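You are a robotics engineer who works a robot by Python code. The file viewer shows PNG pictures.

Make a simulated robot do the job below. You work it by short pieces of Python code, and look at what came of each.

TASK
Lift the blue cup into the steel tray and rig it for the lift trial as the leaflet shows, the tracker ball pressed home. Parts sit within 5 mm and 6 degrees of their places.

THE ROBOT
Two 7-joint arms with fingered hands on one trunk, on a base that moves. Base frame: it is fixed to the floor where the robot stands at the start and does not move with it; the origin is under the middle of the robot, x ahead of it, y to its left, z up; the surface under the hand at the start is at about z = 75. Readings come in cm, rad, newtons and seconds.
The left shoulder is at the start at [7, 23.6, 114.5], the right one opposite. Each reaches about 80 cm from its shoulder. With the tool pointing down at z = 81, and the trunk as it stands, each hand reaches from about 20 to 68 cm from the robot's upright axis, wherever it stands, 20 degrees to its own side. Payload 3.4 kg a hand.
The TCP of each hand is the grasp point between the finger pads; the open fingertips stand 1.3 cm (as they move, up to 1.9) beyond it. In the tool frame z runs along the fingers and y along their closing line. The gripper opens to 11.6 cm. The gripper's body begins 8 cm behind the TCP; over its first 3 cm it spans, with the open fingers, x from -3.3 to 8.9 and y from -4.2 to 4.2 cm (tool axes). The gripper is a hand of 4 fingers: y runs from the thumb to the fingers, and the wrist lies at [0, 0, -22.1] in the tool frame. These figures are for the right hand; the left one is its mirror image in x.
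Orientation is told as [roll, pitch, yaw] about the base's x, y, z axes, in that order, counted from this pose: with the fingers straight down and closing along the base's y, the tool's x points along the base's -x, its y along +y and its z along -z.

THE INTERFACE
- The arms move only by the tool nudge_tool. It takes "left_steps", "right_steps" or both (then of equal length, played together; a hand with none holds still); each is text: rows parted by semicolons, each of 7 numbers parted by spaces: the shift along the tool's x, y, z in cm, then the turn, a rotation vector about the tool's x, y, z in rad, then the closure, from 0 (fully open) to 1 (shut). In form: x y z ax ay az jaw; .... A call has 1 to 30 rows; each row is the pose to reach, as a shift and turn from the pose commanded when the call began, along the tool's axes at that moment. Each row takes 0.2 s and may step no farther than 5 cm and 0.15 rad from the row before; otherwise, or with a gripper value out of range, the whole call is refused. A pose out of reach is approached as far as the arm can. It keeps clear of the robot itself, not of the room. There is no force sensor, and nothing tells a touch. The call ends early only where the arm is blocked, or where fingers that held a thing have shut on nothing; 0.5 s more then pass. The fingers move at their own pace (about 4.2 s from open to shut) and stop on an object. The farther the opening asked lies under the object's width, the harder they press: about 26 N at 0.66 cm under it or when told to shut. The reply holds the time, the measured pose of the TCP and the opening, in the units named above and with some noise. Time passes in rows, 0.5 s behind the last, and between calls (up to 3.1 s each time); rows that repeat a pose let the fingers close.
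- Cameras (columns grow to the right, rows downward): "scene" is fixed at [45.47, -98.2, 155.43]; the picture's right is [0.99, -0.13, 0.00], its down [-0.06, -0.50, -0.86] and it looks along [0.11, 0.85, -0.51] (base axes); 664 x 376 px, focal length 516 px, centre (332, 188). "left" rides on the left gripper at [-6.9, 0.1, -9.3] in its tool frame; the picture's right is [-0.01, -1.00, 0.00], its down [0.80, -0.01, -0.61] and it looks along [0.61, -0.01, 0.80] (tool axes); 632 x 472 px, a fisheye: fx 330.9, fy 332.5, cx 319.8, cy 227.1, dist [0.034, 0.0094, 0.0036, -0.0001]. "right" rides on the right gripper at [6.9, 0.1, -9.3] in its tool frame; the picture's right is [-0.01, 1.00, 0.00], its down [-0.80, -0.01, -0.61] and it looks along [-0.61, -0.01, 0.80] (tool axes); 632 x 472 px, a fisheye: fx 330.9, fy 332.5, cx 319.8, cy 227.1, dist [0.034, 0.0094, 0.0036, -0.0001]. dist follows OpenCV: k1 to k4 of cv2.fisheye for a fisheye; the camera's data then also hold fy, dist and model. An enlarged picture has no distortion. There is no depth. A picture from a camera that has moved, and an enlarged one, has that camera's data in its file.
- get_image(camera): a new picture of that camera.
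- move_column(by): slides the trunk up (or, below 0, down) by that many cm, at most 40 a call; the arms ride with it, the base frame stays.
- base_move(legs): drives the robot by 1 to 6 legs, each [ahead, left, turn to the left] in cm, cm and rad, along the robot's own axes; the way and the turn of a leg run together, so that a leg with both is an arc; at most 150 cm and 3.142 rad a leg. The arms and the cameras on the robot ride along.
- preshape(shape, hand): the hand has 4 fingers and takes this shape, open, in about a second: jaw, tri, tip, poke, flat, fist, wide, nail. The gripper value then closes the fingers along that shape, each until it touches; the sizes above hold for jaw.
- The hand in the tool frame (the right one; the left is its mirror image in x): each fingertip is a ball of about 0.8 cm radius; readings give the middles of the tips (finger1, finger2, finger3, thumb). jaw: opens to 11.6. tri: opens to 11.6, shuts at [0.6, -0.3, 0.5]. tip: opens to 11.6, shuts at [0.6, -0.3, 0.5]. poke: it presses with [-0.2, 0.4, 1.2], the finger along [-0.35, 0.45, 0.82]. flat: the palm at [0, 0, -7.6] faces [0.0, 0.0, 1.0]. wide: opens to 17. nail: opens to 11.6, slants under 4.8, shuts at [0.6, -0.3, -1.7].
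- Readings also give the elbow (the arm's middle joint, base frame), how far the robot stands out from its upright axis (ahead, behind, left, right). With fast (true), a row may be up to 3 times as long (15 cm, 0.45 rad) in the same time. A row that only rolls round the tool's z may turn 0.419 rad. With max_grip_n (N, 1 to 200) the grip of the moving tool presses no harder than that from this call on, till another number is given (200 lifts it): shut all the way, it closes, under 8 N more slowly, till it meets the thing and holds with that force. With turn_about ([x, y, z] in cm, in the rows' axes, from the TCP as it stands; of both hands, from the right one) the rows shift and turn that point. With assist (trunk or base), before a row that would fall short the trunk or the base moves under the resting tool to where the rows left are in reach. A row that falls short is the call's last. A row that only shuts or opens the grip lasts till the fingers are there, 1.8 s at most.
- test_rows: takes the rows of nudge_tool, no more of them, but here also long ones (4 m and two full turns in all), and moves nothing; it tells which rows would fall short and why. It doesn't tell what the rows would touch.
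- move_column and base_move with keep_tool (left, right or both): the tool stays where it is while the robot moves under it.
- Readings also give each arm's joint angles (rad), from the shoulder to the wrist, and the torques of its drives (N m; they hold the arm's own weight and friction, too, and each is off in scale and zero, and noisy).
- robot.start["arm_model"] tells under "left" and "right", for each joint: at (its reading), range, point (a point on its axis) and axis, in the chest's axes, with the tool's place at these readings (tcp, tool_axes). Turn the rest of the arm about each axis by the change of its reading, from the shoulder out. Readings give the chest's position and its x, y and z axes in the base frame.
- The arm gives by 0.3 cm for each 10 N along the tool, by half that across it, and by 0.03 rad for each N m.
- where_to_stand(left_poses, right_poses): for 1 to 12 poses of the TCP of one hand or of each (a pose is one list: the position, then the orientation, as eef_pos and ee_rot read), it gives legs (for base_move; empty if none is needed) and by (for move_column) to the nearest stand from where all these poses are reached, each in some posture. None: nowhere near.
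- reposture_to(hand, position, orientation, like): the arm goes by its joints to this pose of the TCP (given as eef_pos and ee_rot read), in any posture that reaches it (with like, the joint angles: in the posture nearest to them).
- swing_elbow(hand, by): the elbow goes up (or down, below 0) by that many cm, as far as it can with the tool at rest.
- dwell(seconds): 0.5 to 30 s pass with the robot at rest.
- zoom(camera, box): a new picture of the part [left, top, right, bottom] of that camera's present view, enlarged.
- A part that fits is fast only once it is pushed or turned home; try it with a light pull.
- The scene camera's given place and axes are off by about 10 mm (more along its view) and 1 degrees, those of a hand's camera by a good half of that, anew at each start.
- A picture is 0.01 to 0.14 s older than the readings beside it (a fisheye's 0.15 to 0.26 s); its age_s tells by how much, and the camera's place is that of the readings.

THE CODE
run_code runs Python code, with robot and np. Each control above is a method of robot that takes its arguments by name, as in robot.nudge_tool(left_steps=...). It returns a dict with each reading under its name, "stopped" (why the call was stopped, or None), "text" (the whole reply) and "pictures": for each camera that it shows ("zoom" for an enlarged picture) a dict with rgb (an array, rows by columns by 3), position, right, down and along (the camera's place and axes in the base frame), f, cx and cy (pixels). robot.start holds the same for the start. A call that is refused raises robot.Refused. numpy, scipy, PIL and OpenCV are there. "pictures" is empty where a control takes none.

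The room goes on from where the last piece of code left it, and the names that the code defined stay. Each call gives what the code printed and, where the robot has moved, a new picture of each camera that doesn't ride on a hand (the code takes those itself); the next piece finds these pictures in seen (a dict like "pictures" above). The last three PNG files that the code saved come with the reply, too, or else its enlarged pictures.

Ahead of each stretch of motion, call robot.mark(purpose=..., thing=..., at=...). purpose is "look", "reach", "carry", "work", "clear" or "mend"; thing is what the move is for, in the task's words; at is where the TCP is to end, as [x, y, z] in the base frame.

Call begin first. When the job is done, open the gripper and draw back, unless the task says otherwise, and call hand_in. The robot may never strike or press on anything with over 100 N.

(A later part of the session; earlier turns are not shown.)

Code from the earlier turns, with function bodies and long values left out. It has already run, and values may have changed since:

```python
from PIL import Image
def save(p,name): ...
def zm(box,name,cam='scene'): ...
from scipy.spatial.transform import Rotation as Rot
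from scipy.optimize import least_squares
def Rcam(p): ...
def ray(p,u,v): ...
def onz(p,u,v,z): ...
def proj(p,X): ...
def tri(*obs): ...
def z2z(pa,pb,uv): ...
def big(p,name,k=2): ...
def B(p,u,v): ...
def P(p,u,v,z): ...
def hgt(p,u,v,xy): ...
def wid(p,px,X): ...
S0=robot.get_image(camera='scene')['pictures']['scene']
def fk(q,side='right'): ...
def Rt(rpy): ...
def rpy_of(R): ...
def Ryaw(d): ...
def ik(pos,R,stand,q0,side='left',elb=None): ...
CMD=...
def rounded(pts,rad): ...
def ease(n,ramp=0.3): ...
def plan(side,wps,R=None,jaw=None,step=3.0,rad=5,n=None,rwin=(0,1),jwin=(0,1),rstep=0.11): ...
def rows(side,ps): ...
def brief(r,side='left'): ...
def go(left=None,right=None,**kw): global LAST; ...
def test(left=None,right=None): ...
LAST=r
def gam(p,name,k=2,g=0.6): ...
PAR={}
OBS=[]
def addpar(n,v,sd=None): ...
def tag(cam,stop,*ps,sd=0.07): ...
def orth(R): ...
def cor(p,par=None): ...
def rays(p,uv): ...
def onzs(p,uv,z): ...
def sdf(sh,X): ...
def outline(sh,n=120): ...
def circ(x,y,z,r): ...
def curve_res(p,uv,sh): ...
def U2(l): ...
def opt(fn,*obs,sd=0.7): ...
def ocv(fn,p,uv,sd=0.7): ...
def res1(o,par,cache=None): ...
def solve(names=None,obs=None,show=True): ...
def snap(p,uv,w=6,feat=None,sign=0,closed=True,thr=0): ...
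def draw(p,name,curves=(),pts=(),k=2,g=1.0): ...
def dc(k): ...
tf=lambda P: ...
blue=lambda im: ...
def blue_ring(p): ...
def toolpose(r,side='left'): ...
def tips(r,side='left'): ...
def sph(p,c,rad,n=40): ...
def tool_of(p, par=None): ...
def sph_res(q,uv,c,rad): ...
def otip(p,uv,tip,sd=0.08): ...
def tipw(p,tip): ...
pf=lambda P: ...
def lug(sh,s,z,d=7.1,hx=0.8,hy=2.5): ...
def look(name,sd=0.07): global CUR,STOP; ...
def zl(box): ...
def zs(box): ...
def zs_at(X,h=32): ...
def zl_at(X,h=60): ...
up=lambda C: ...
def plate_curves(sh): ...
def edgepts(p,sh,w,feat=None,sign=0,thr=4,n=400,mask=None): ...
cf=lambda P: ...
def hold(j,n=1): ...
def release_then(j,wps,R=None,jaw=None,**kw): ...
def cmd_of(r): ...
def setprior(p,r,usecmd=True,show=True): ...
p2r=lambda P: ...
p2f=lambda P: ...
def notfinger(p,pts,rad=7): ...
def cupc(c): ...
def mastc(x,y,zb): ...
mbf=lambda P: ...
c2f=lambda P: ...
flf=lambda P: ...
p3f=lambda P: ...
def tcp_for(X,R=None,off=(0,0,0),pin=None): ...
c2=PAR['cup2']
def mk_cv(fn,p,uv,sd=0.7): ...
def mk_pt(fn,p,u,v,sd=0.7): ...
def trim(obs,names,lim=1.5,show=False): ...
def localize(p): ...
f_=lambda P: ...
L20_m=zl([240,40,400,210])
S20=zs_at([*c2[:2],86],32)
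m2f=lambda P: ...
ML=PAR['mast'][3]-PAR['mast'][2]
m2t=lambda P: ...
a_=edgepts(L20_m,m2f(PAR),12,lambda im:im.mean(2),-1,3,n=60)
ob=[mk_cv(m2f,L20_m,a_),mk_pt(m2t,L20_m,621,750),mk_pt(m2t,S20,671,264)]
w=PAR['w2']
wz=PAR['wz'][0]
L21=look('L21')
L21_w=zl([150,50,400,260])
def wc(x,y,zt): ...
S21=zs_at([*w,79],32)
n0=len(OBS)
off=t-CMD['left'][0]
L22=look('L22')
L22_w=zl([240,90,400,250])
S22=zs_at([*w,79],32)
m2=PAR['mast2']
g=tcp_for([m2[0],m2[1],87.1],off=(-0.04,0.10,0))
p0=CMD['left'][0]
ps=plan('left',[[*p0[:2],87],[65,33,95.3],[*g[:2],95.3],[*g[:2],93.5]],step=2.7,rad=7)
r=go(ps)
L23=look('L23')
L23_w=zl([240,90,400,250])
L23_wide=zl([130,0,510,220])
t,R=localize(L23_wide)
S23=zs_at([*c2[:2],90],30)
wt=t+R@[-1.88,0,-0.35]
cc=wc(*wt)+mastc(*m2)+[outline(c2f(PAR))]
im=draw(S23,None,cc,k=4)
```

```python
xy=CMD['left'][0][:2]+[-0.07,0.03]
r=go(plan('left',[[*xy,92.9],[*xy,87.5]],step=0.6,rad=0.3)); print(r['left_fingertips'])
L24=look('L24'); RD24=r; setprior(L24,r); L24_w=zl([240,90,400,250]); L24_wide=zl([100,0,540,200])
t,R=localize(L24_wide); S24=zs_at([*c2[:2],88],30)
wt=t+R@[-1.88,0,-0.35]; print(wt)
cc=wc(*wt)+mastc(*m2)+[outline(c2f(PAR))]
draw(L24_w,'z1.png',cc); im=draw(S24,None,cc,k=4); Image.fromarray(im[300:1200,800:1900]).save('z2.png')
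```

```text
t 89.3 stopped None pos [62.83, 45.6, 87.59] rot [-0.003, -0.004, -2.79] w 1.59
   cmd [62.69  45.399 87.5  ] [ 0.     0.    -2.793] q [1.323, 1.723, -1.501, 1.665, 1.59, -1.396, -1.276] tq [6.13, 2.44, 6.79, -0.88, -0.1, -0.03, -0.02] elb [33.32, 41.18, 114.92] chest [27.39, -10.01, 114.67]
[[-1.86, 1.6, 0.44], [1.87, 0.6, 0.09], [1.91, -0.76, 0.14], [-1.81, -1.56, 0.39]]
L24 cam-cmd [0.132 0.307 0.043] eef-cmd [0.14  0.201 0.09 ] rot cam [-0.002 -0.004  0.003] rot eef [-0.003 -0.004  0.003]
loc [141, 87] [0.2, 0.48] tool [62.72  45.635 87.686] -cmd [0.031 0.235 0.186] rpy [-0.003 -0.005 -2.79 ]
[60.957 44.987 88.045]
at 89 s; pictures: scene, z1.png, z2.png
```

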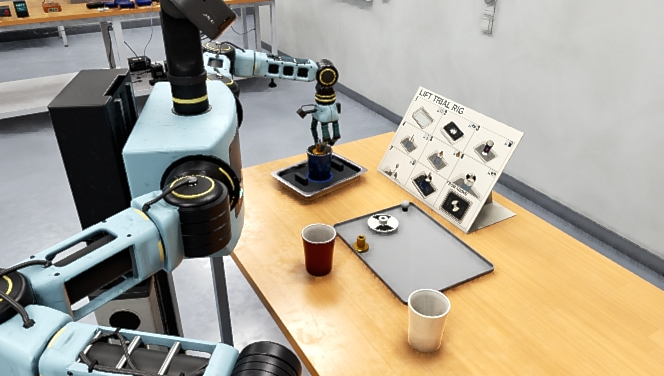

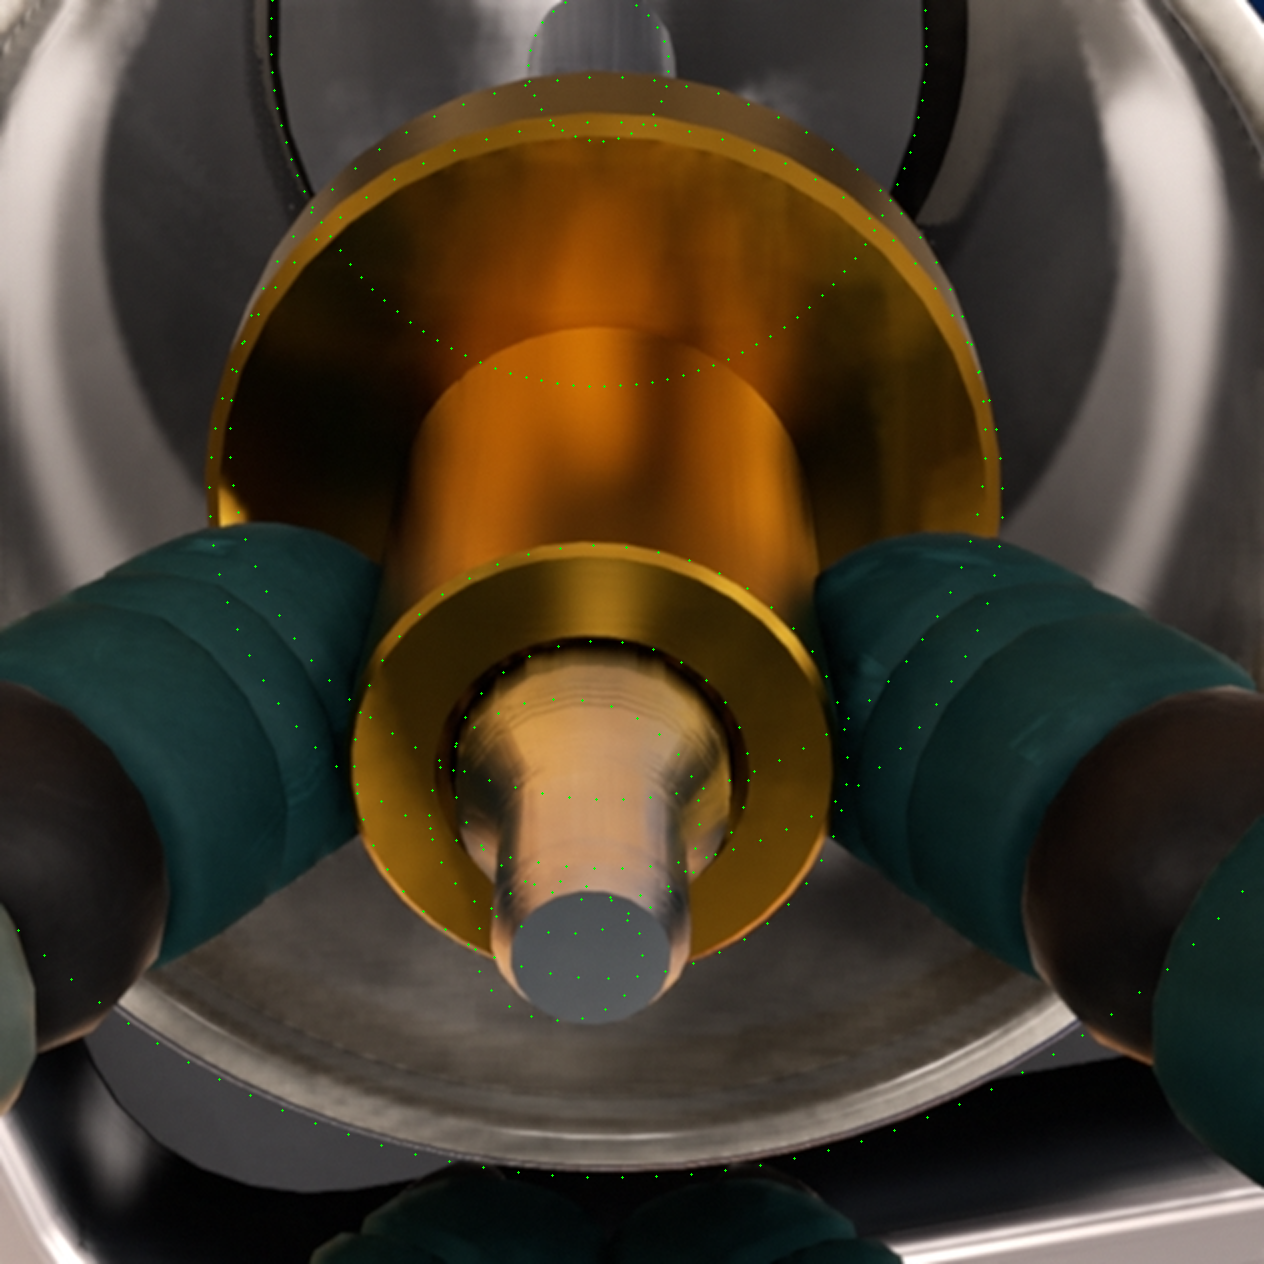

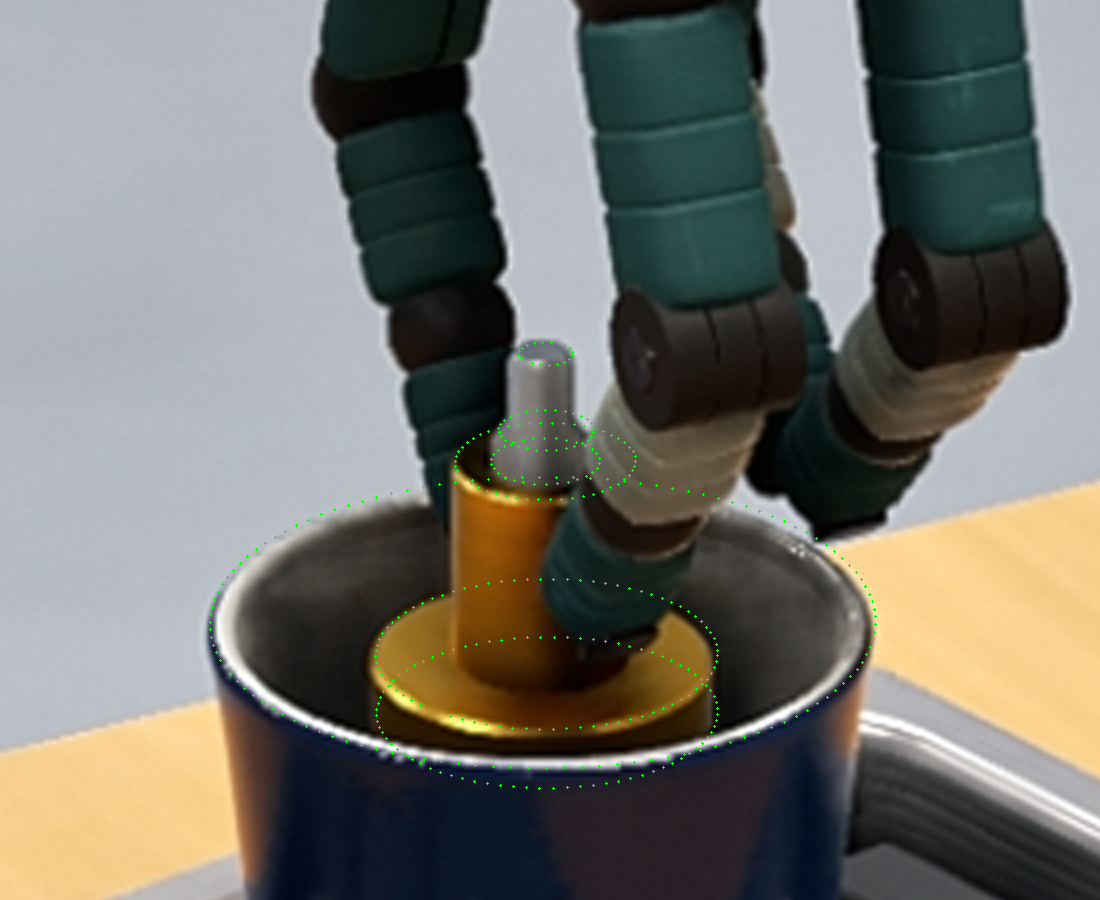

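```python
p=CMD['left'][0].copy(); Rr=CMD['left'][1]
robot.mark(purpose='clear',thing='first brass weight',at=[float(p[0]),float(p[1]),93.5])
r=go([(p,Rr,0.83),(p,Rr,0.795)]+release_then(0.72,[[*p[:2],93.5]],step=1.6,jaw=0.69))
L25=look('L25'); RD25=r; setprior(L25,r); L25_m=zl([240,40,400,210]); L25_wide=zl([130,0,510,220])
t,R=localize(L25_wide); S25=zs_at([*c2[:2],86],32)
cc=mastc(*m2)+wc(m2[0],m2[1],m2[2]+3.4)+[outline(c2f(PAR))]
draw(L25_m,'z1.png',cc,g=0.8); draw(S25,'z2.png',cc)
```

```text
t 92.5 stopped None pos [62.76, 45.51, 93.64] rot [-0.003, -0.005, -2.79] w 3.63
   cmd [62.69  45.399 93.5  ] [ 0.     0.    -2.793] q [1.375, 1.742, -1.367, 1.682, 1.604, -1.583, -1.274] tq [5.6, 1.58, 6.76, 0.1, -0.06, 0.02, 0.0] elb [32.81, 40.75, 115.26] chest [27.37, -10.02, 114.67]
L25 cam-cmd [0.047 0.243 0.239] eef-cmd [0.07  0.111 0.14 ] rot cam [-0.001 -0.003  0.001] rot eef [-0.003 -0.005  0.003]
loc [168, 105] [0.26, 0.5] tool [62.696 45.569 93.711] -cmd [0.007 0.17  0.211] rpy [-0.002 -0.004 -2.791]
at 93 s; pictures: scene, z1.png, z2.png
```

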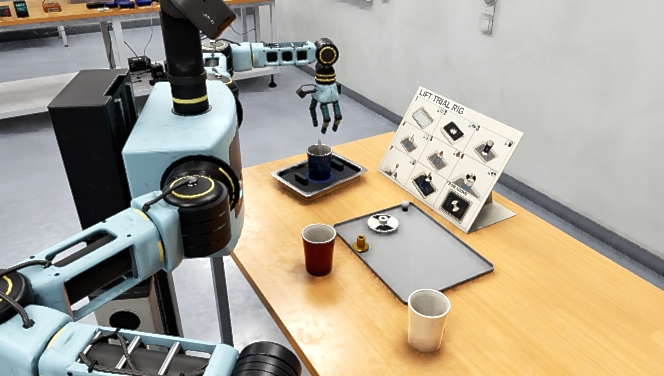

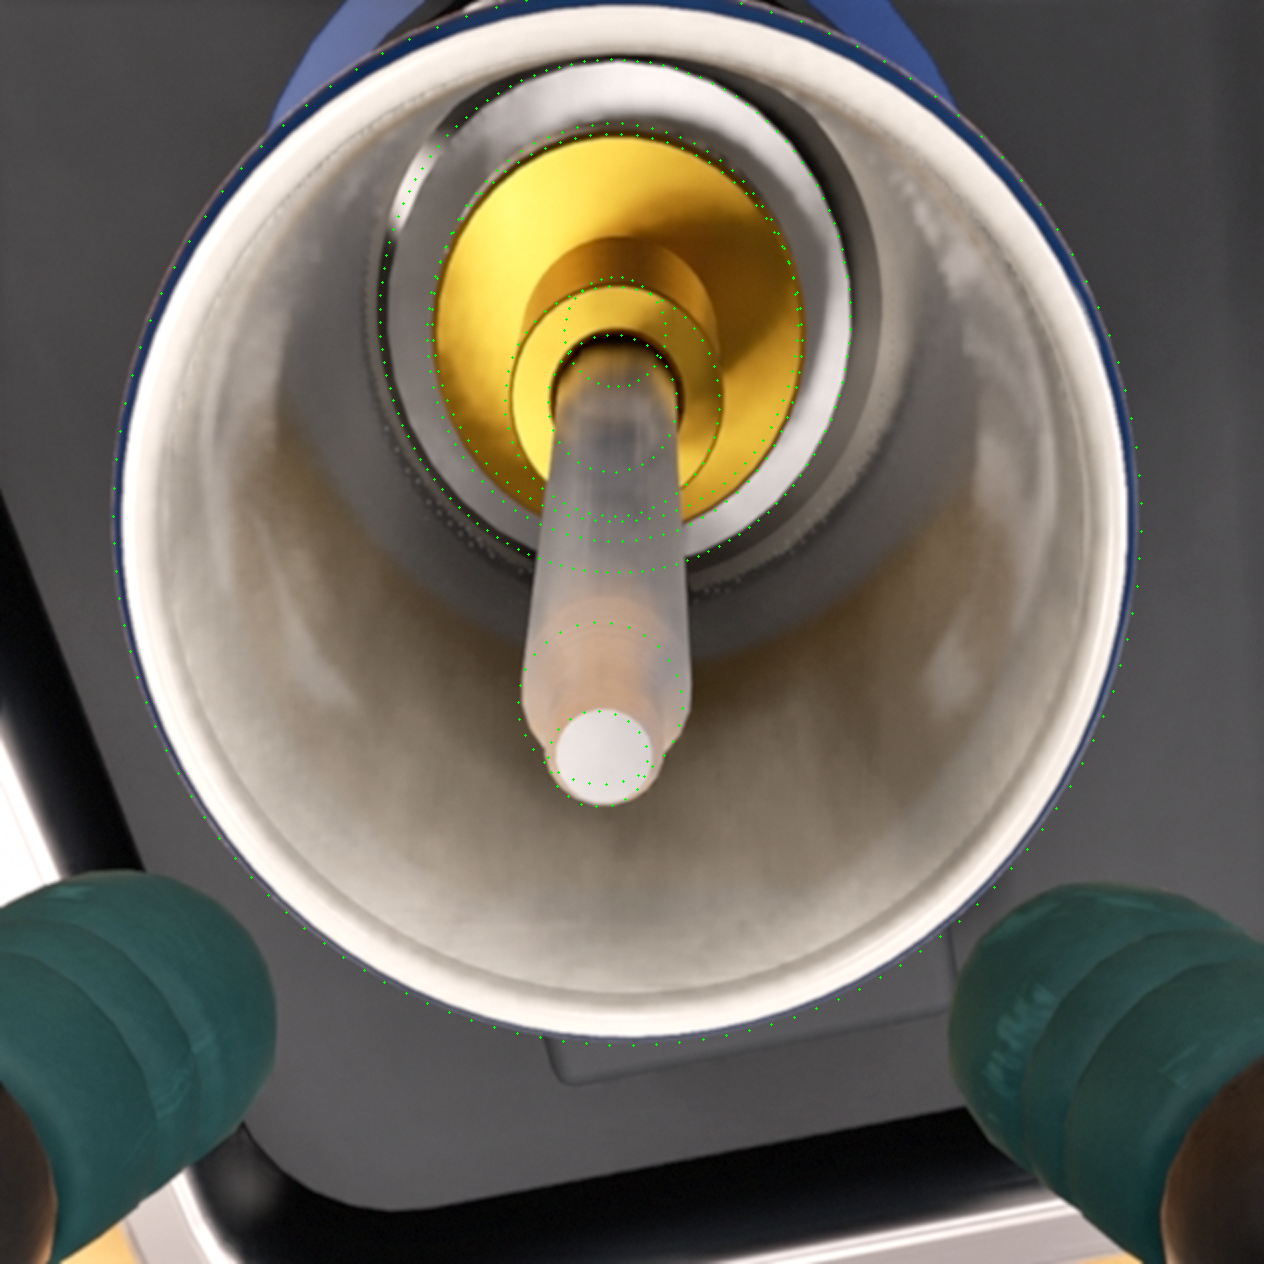

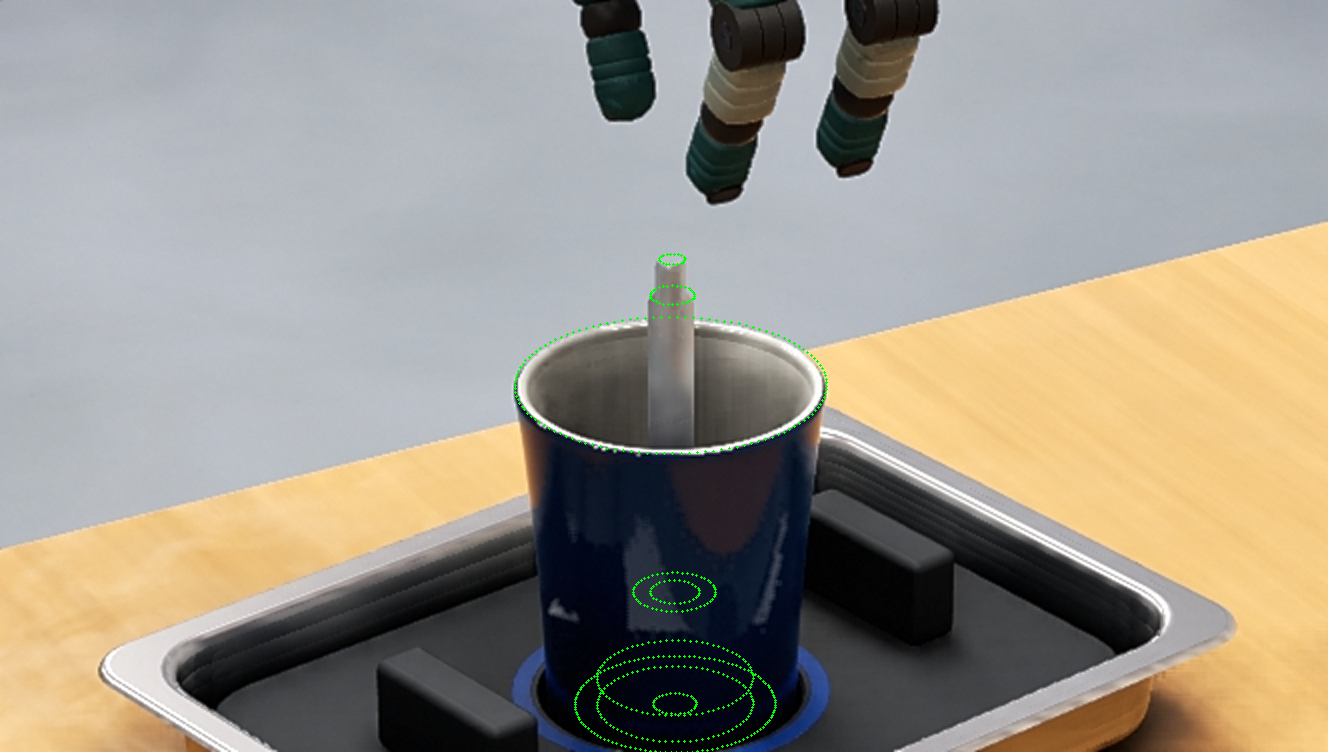

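```python
w=PAR['w1']; g=tcp_for([w[0],w[1],wz-0.72],off=(0.03,0.08,0.0))
robot.mark(purpose='reach',thing='second brass weight',at=[float(v) for v in g])
r=go(plan('left',[[67,31,93],[*g[:2],88],g],jaw=0.69,step=2.8,rad=7))
L26=look('L26'); RD26=r; setprior(L26,r); L26_w=zl([240,90,400,250]); t,R=tool_of(L26)
cc=wc(*w,wz)
draw(L26_w,'z1.png',cc+[sph(L26,t+R@np.array(f),0.8,80) for f in r['left_fingertips']]); S26=zs_at([*w,81],36); draw(S26,'z2.png',cc)
print(R.T@([*w,wz]-t))
```

```text
t 97.7 stopped None pos [69.07, 8.42, 78.56] rot [-0.005, -0.005, -2.79] w 3.61
   cmd [68.982  8.267 78.497] [ 0.     0.    -2.793] q [1.218, 0.888, -1.604, 1.922, 1.257, -1.367, -0.148] tq [13.97, 1.49, 6.32, 2.25, 0.07, -0.15, -0.04] elb [52.47, 33.25, 107.98] chest [27.4, -10.06, 114.65]
L26 cam-cmd [ 0.079  0.164 -0.046] eef-cmd [0.088 0.153 0.063] rot cam [-0.003 -0.004  0.001] rot eef [-0.005 -0.005  0.003]
[-1.932  0.029 -0.225]
at 98 s; pictures: scene, z1.png, z2.png
```

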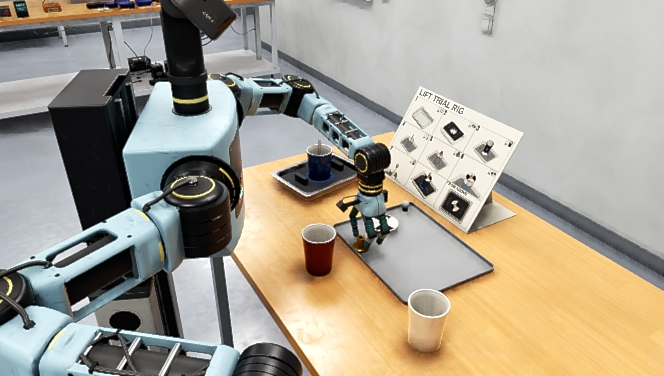

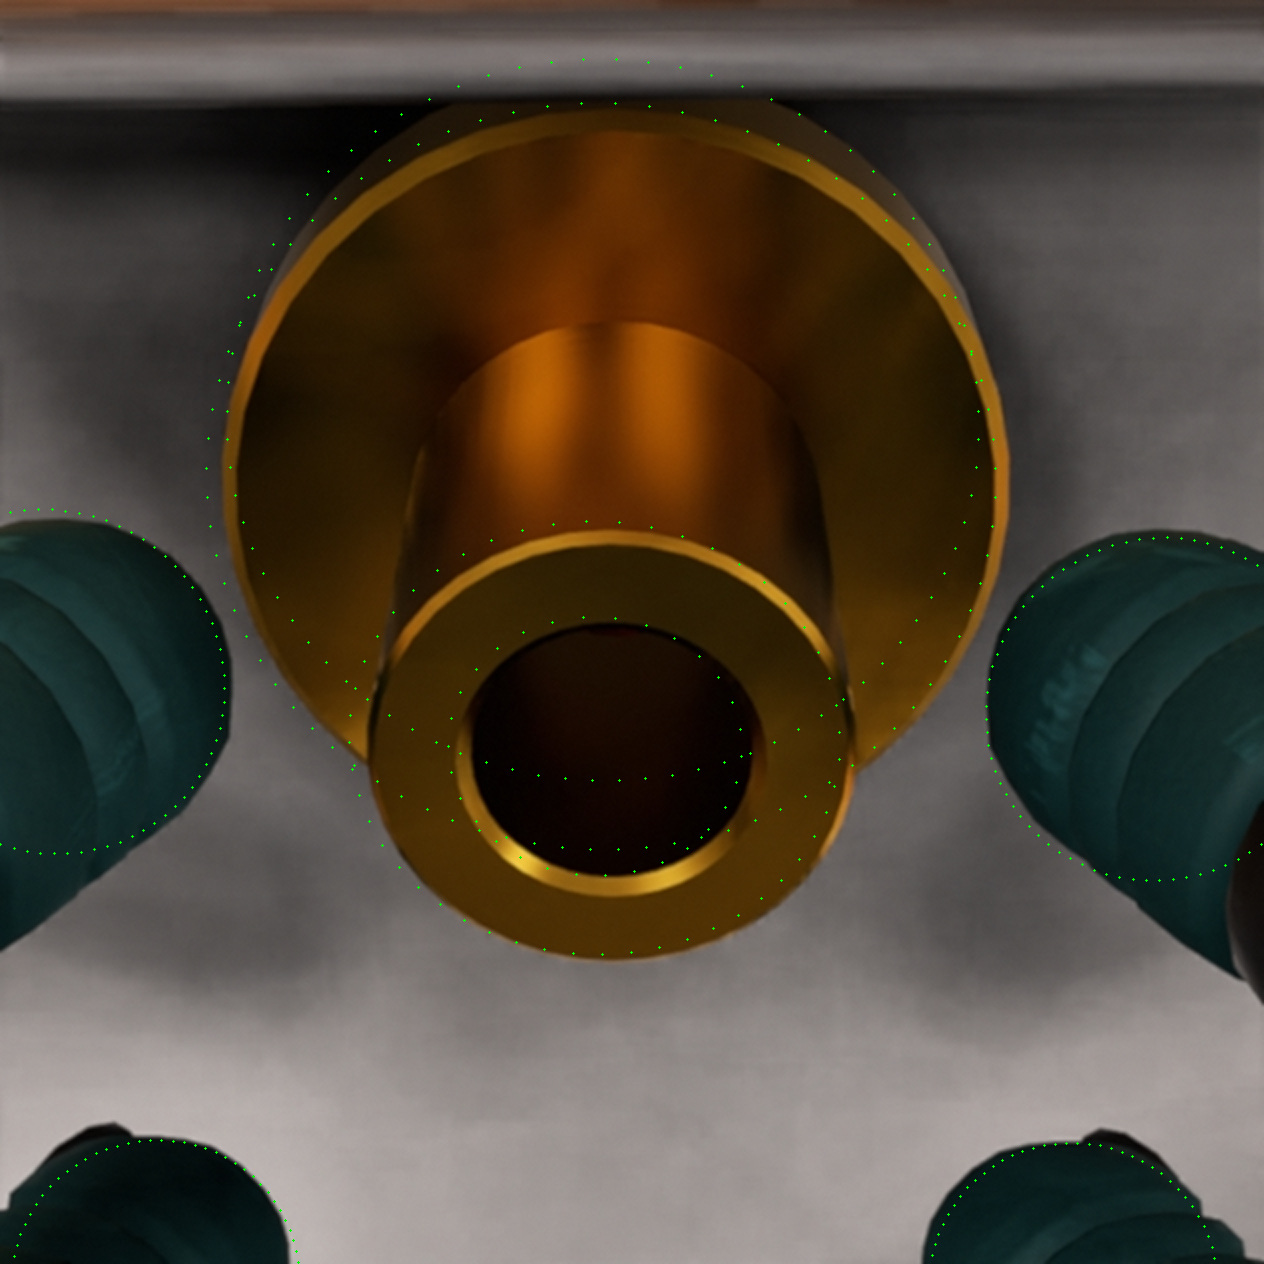

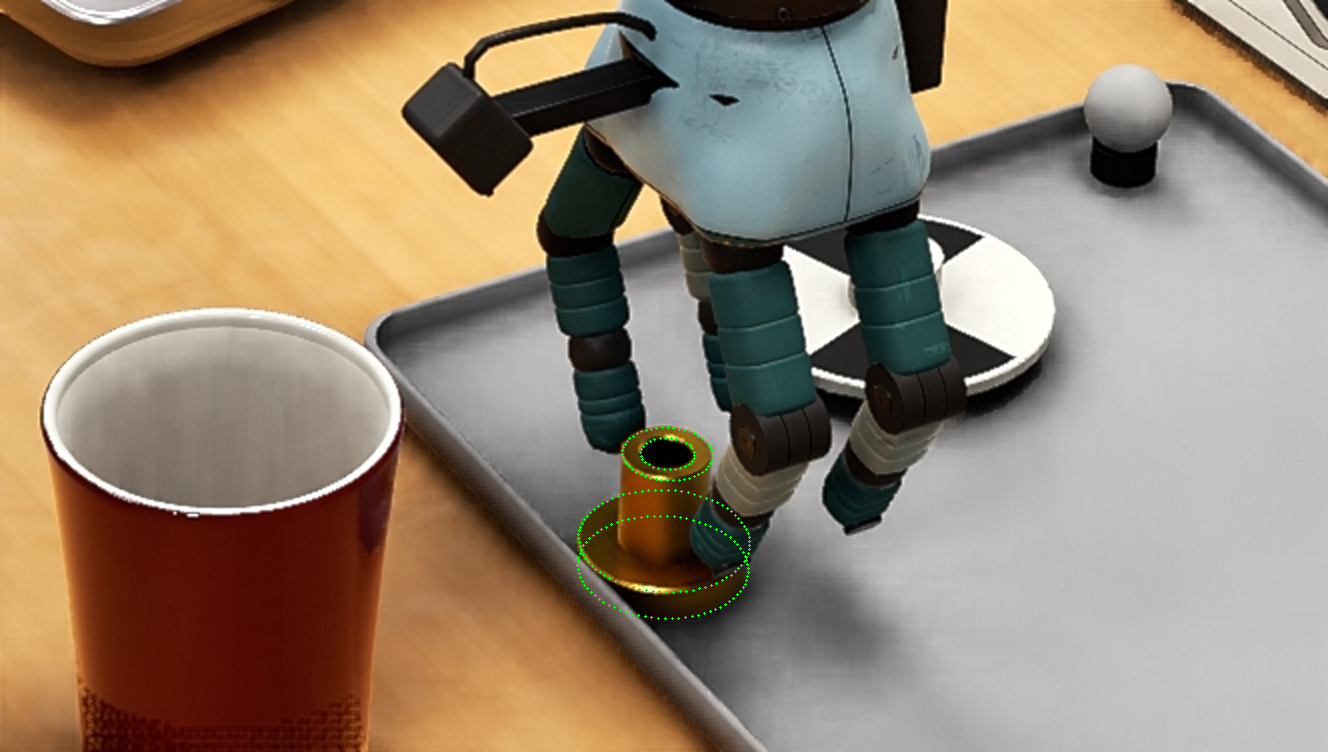

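```python
r=go(hold(0.88),max_grip_n=12); print(r['left_fingertips'])
ft=np.array(r['left_fingertips']); assert 3.0<ft[0,1]-ft[3,1]<3.5
g=np.array([62.69,45.36,87.5]); p0=CMD['left'][0]
robot.mark(purpose='carry',thing='second brass weight onto the mast',at=[float(v) for v in g])
r=go(plan('left',[[*p0[:2],87],[66,31,95.3],[*g[:2],95.3],[*g[:2],93.5]],step=2.8,rad=7)); print(r['left_fingertips'])
L27=look('L27'); RD27=r; setprior(L27,r); L27_w=zl([240,90,400,250]); L27_wide=zl([130,0,510,220])
t,R=localize(L27_wide); S27=zs_at([*c2[:2],90],30)
wt=t+R@[-1.9,0,-0.27]; print(wt)
cc=wc(*wt)+mastc(*m2)+[outline(c2f(PAR))]
draw(L27_w,'z1.png',cc); im=draw(S27,None,cc,k=4); Image.fromarray(im[300:1200,800:1900]).save('z2.png')
```

```text
t 99.2 stopped None pos [69.09, 8.47, 78.58] rot [-0.005, -0.004, -2.79] w 1.7
   cmd [68.982  8.267 78.497] [ 0.     0.    -2.793] q [1.22, 0.89, -1.604, 1.923, 1.255, -1.367, -0.148] tq [13.89, 0.94, 6.31, 2.31, 0.13, -0.16, -0.02] elb [52.56, 33.12, 107.77] chest [27.42, -10.05, 114.65]
[[-1.92, 1.56, 0.39], [1.85, 0.74, 0.1], [1.93, -0.74, 0.05], [-1.76, -1.72, 0.41]]
t 104.7 stopped None pos [62.84, 45.49, 93.7] rot [-0.003, -0.005, -2.79] w 1.4
   cmd [62.69 45.36 93.5 ] [ 0.     0.    -2.793] q [1.396, 1.738, -1.384, 1.681, 1.6, -1.587, -1.272] tq [5.36, 1.44, 6.68, 0.18, -0.07, 0.02, 0.01] elb [32.82, 40.77, 115.43] chest [27.33, -9.91, 114.51]
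[[-1.93, 1.51, 0.51], [1.91, 1.54, 0.5], [1.89, -1.47, 0.37], [-1.65, -1.47, 0.48]]
L27 cam-cmd [-0.007  0.188  0.251] eef-cmd [0.15 0.13 0.2 ] rot cam [-0.003 -0.003  0.001] rot eef [-0.003 -0.005  0.003]
loc [156, 100] [0.29, 0.6] tool [62.782 45.502 93.658] -cmd [0.092 0.142 0.158] rpy [-0.003 -0.003 -2.792]
[60.998 44.85  93.933]
at 105 s; pictures: scene, z1.png, z2.png
```

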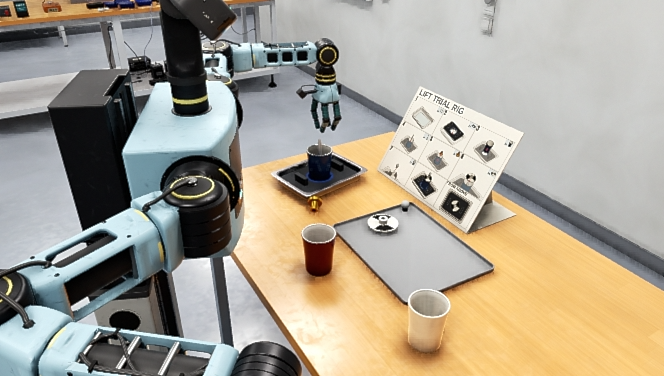

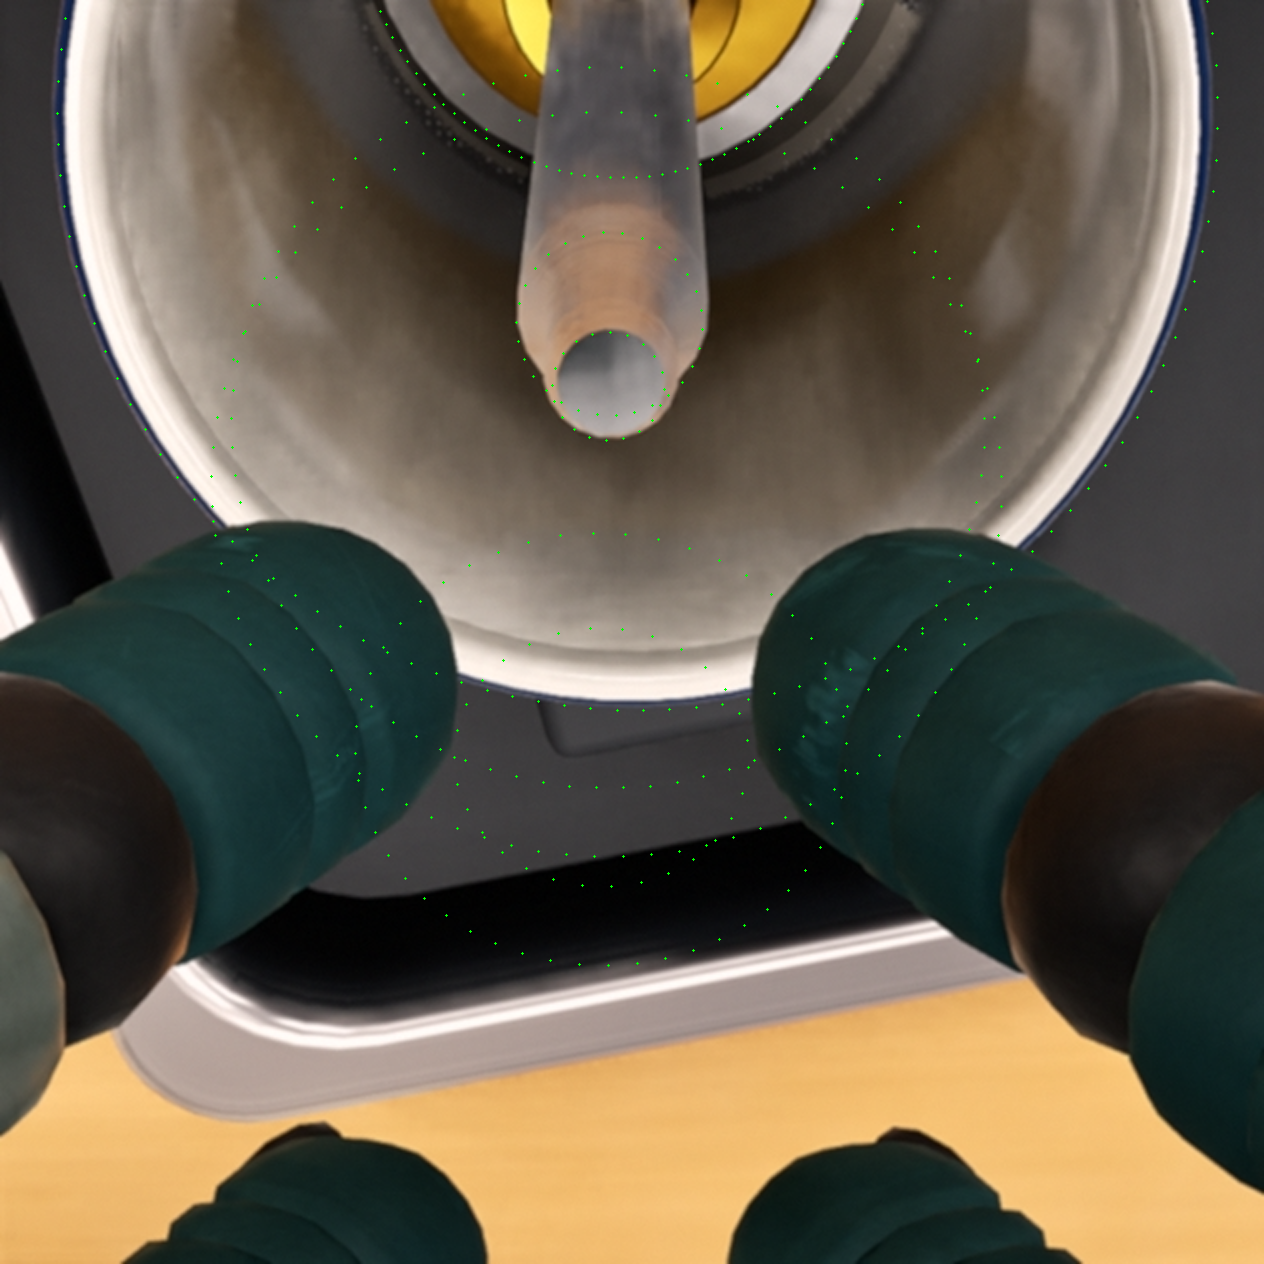

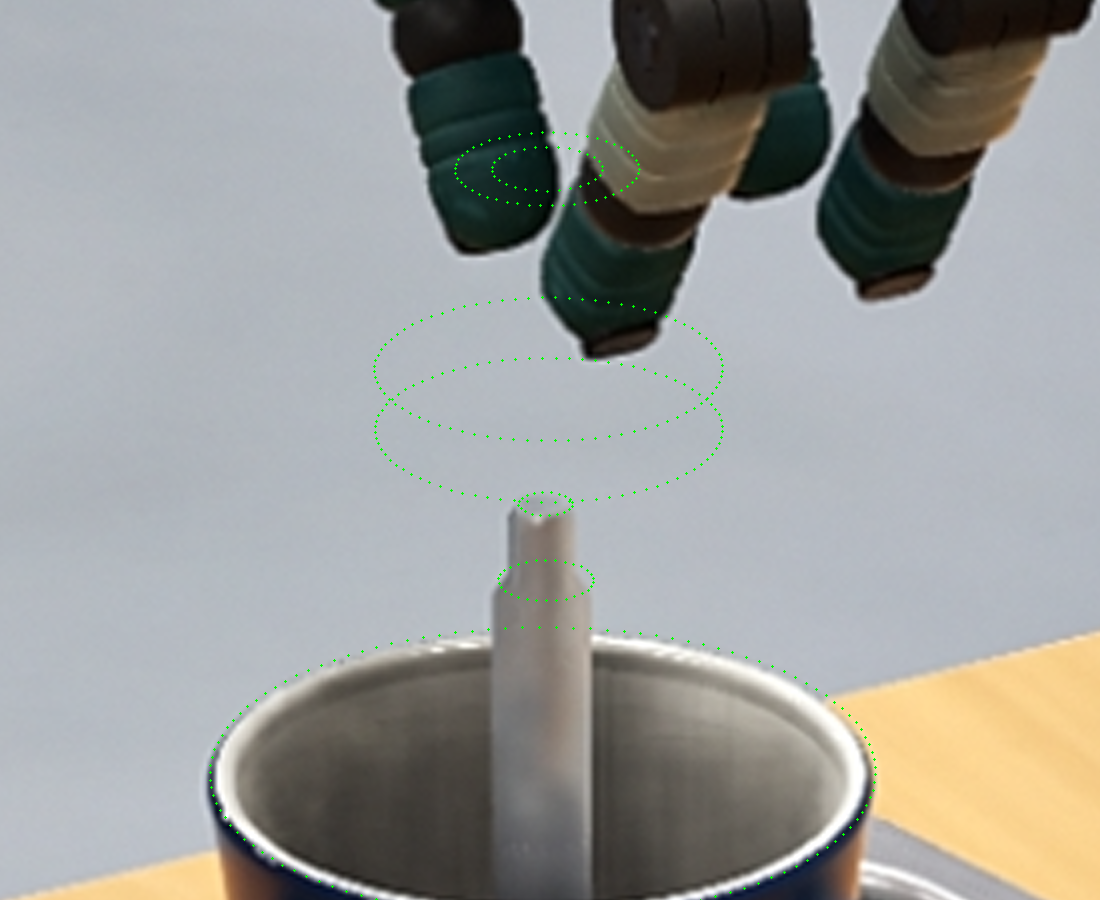

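```python
Sw=zs([290,188,340,220]); big(Sw,'z1.png')
Sall=zs([260,130,440,260]); draw(Sall,'z2.png',[outline(PAR['tray'],300),outline(circ(*PAR['disc'][:3],4.2)),sph(Sall,PAR['ball'],1.2)])
big(L27,'z3.png')
print(onz(cor(S0),314,204,77))
```

```text
[57.296 27.962 77.   ]
at 105 s; pictures: z1.png, z2.png, z3.png
```

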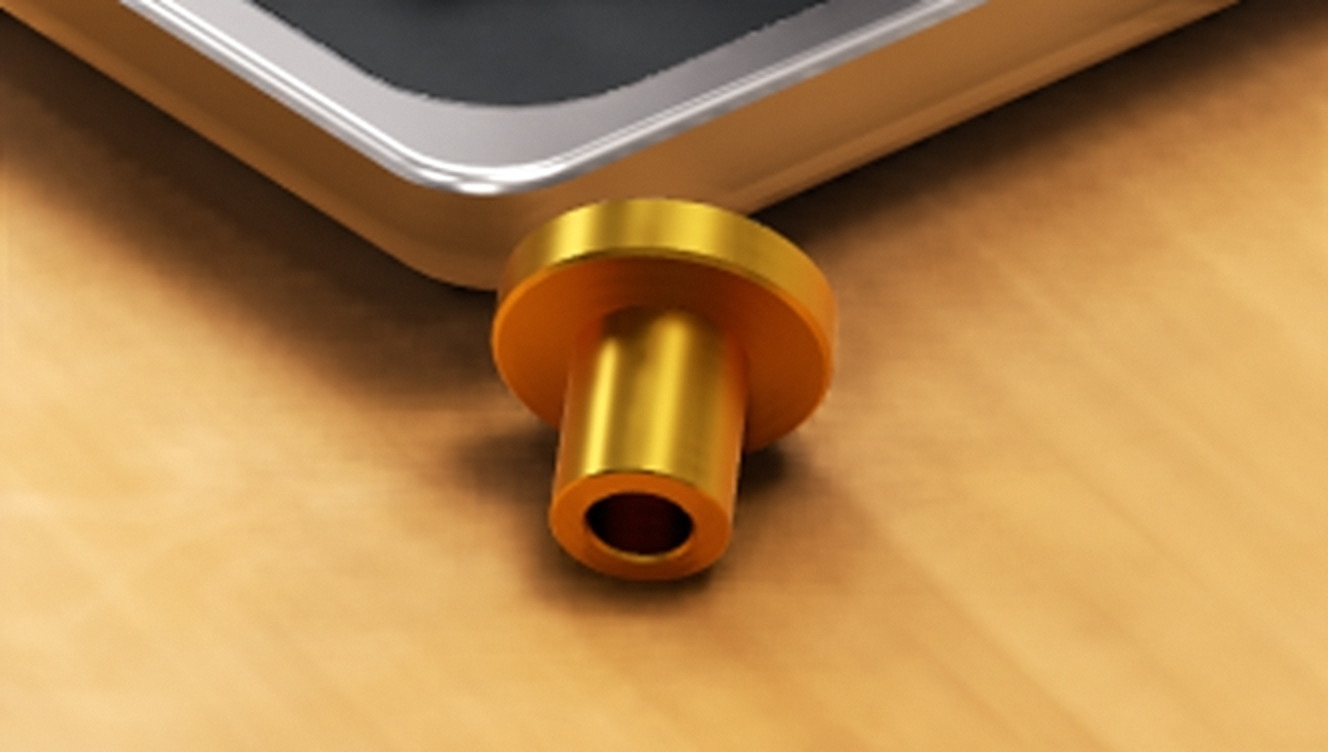

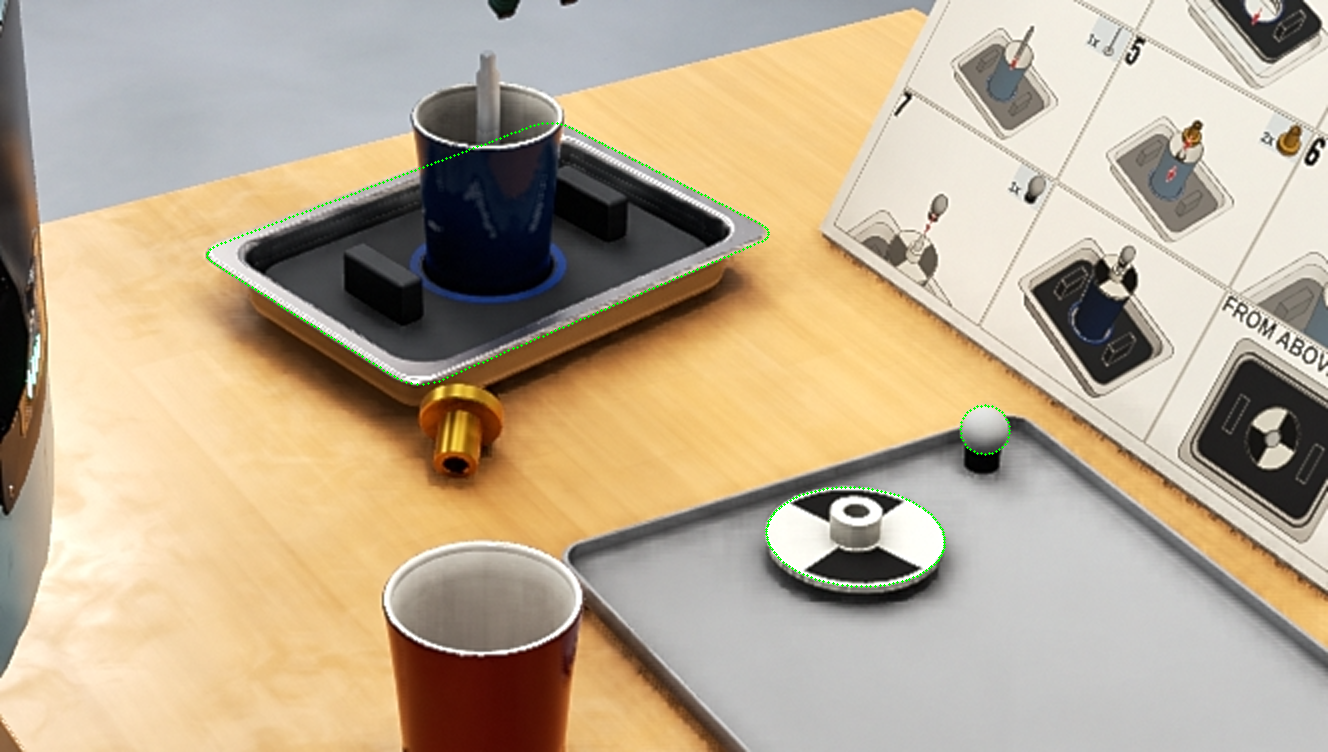

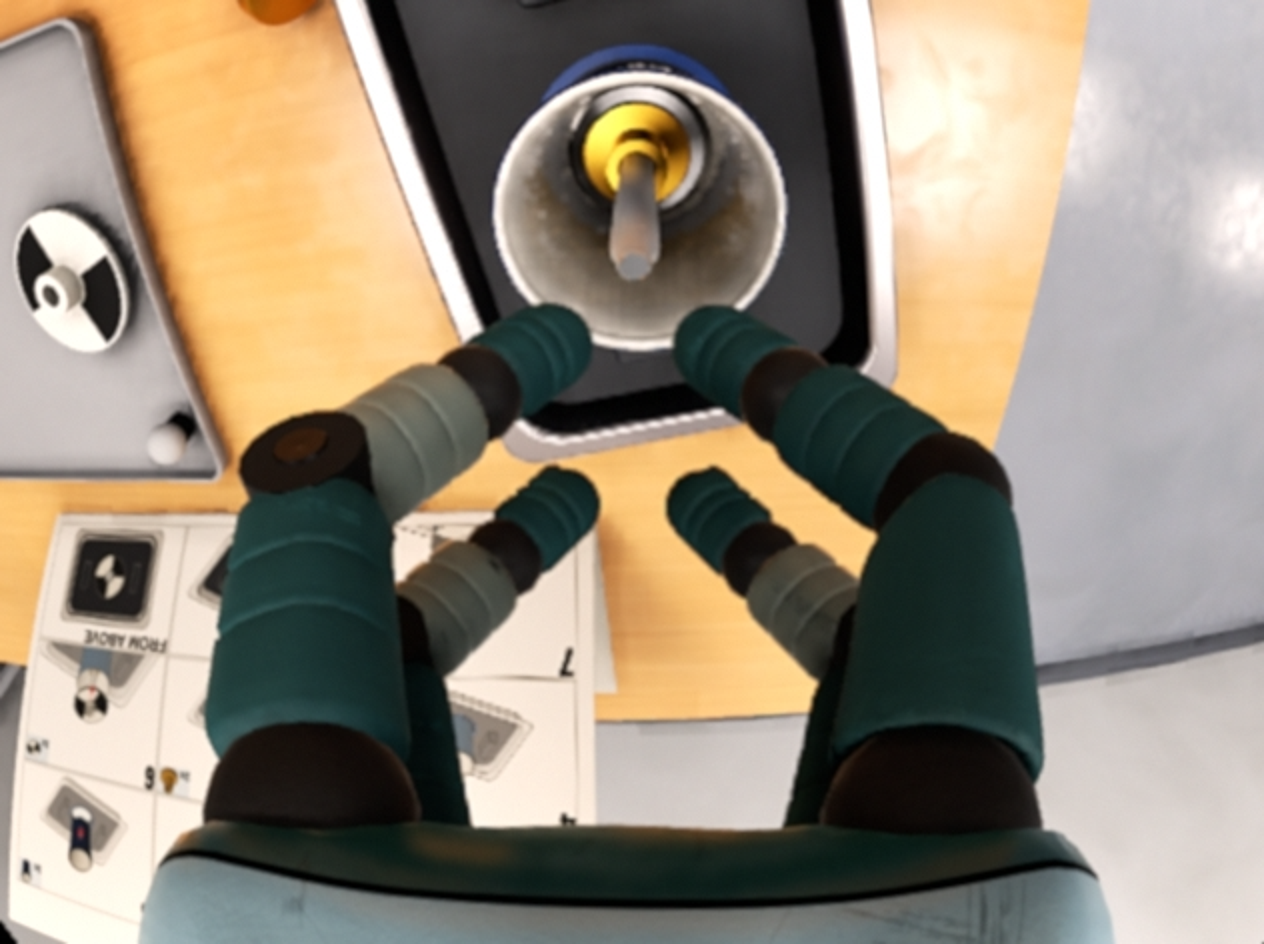

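```python
def axis(az,el): return np.array([np.cos(az)*np.cos(el),np.sin(az)*np.cos(el),np.sin(el)])
def circ3(c,a,r,n=60):
    u=np.cross(a,[0.01,0.02,1.0]); u/=np.linalg.norm(u); v=np.cross(a,u); t=np.linspace(0,2*np.pi,n,endpoint=False); return c+r*(np.cos(t)[:,None]*u+np.sin(t)[:,None]*v)
def wc3(top,a): return [circ3(top-0.04*a,a,1.09),circ3(top-0.04*a,a,0.66,30),circ3(top-2.63*a,a,2.09,90),circ3(top-3.36*a,a,2.09,90)]
def c3res(q,uv,c,a,r):
    def f(w):
        d=rays(q,w); X=q['position']+d*(((c-q['position'])@a)/(d@a))[:,None]; return np.linalg.norm(X-c,axis=1)-r
    d=f(uv); g=np.hypot(f(uv+[.5,0])-d,f(uv+[0,.5])-d)*2; return d/g
WO=[(Sw,U2([550,520,730,530,640,471,640,580,578,484,706,488,576,561,704,566]),0.04,1.09),
    (Sw,U2([493,340,833,370,650,250,540,281,780,288,545,417,790,433]),2.63,2.09),
    (Sw,U2([655,197,560,215,760,222]),3.36,2.09)]
def wres(x,WO): 
    a=axis(x[3],x[4]); return np.concatenate([c3res(cor(p),uv,x[:3]-d*a,a,r) for p,uv,d,r in WO])
s=least_squares(lambda x:np.r_[wres(x,WO),(x[2]-76.07)/0.05,(x[4]+0.37)/0.02],[57,26.3,76.08,np.radians(-100),-0.37]); W=s.x; print(W,np.degrees(W[3:]),s.fun.std())
draw(Sw,'z1.png',wc3(W[:3],axis(*W[3:]))+[outline(PAR['tray'],400)])
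a=axis(*W[3:]); Pp=W[:3]-1.0*a; yw=np.degrees(W[3]); PINF=np.array([1.9,0,0.48])
g=tcp_for(Pp,R=Ryaw(yw),pin=PINF); print('pinch',Pp,'tcp',g)
for sgn in (1,-1):
    for hgt_,yy in ((0,2.7),(1.7,3.6)):
        X=g+Ryaw(yw)@[1.9,sgn*yy,0.48-hgt_]; print(X,sdf(PAR['tray'],X[None]))
st=(27.38,-10.0,0,114.6); q=np.array(LAST['left_joint angles'])
def Rlean(yaw,beta): return Ryaw(yaw)@Rot.from_rotvec([0,np.radians(beta),0]).as_matrix()
print('tool z at beta -60, yaw -40',Rlean(-40,-60)[:,2])
q,e,el=ik(g,Ryaw(yw),st,q); print(q,e,el)
for Pq,ywq in (((58.5,21),-40),((60,22),-20),((66,11),-50),((66,11),-70),((72,4),-70),((72,4),-100)):
    qq=q.copy()
    for f in (0.33,0.66,1):
        Rq=Rlean(yw+(ywq-yw)*f,-62*f); X=Pp+(np.r_[Pq,78.6]-Pp)*f; qq,e,el=ik(tcp_for(X,R=Rq,pin=PINF),Rq,st,qq)
    print(Pq,ywq,qq,round(e,2),np.round(el),'wrist',np.round(tcp_for(X,R=Rq,pin=PINF)-22.1*Rq[:,2]))
```

```text
[57.082 25.983 76.092 -1.788 -0.365] [-102.46   -20.892] 1.4050245690332865
pinch [57.283 26.896 76.449] tcp [56.874 25.04  76.929]
[59.92  26.313 76.449] [5.581]
[60.799 26.119 78.149] [6.227]
[54.647 27.478 76.449] [3.382]
[53.768 27.672 78.149] [3.511]
tool z at beta -60, yaw -40 [ 0.663 -0.557 -0.5  ]
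[ 0.165  1.636 -0.786  2.259  1.2   -1.06   0.537] 0.0006854504589138688 [ 36.123  40.882 114.801]
(58.5, 21) -40 [ 1.713  2.16  -2.566  2.156  2.741 -0.398 -0.488] 0.01 [ 21.  37. 110.] wrist [44. 33. 91.]
(60, 22) -20 [ 0.224  1.778 -1.482  2.287  1.707  0.716  0.975] 0.0 [ 34.  41. 118.] wrist [42. 29. 91.]
(66, 11) -50 [-0.67   1.055  0.01   2.127  1.862 -0.381  0.375] 0.0 [ 28.  37. 102.] wrist [54. 26. 91.]
(66, 11) -70 [-0.381  0.79   0.056  1.911  1.811 -1.042  0.188] 0.0 [30. 33. 96.] wrist [59. 29. 91.]
(72, 4) -70 [ 0.     0.768 -0.324  1.807  1.695 -0.904  0.363] 0.0 [37. 32. 94.] wrist [65. 22. 91.]
(72, 4) -100 [ 0.488  0.721 -0.663  1.361  1.952 -1.381 -0.044] 0.0 [46. 30. 97.] wrist [75. 23. 91.]
at 105 s; pictures: z1.png
```

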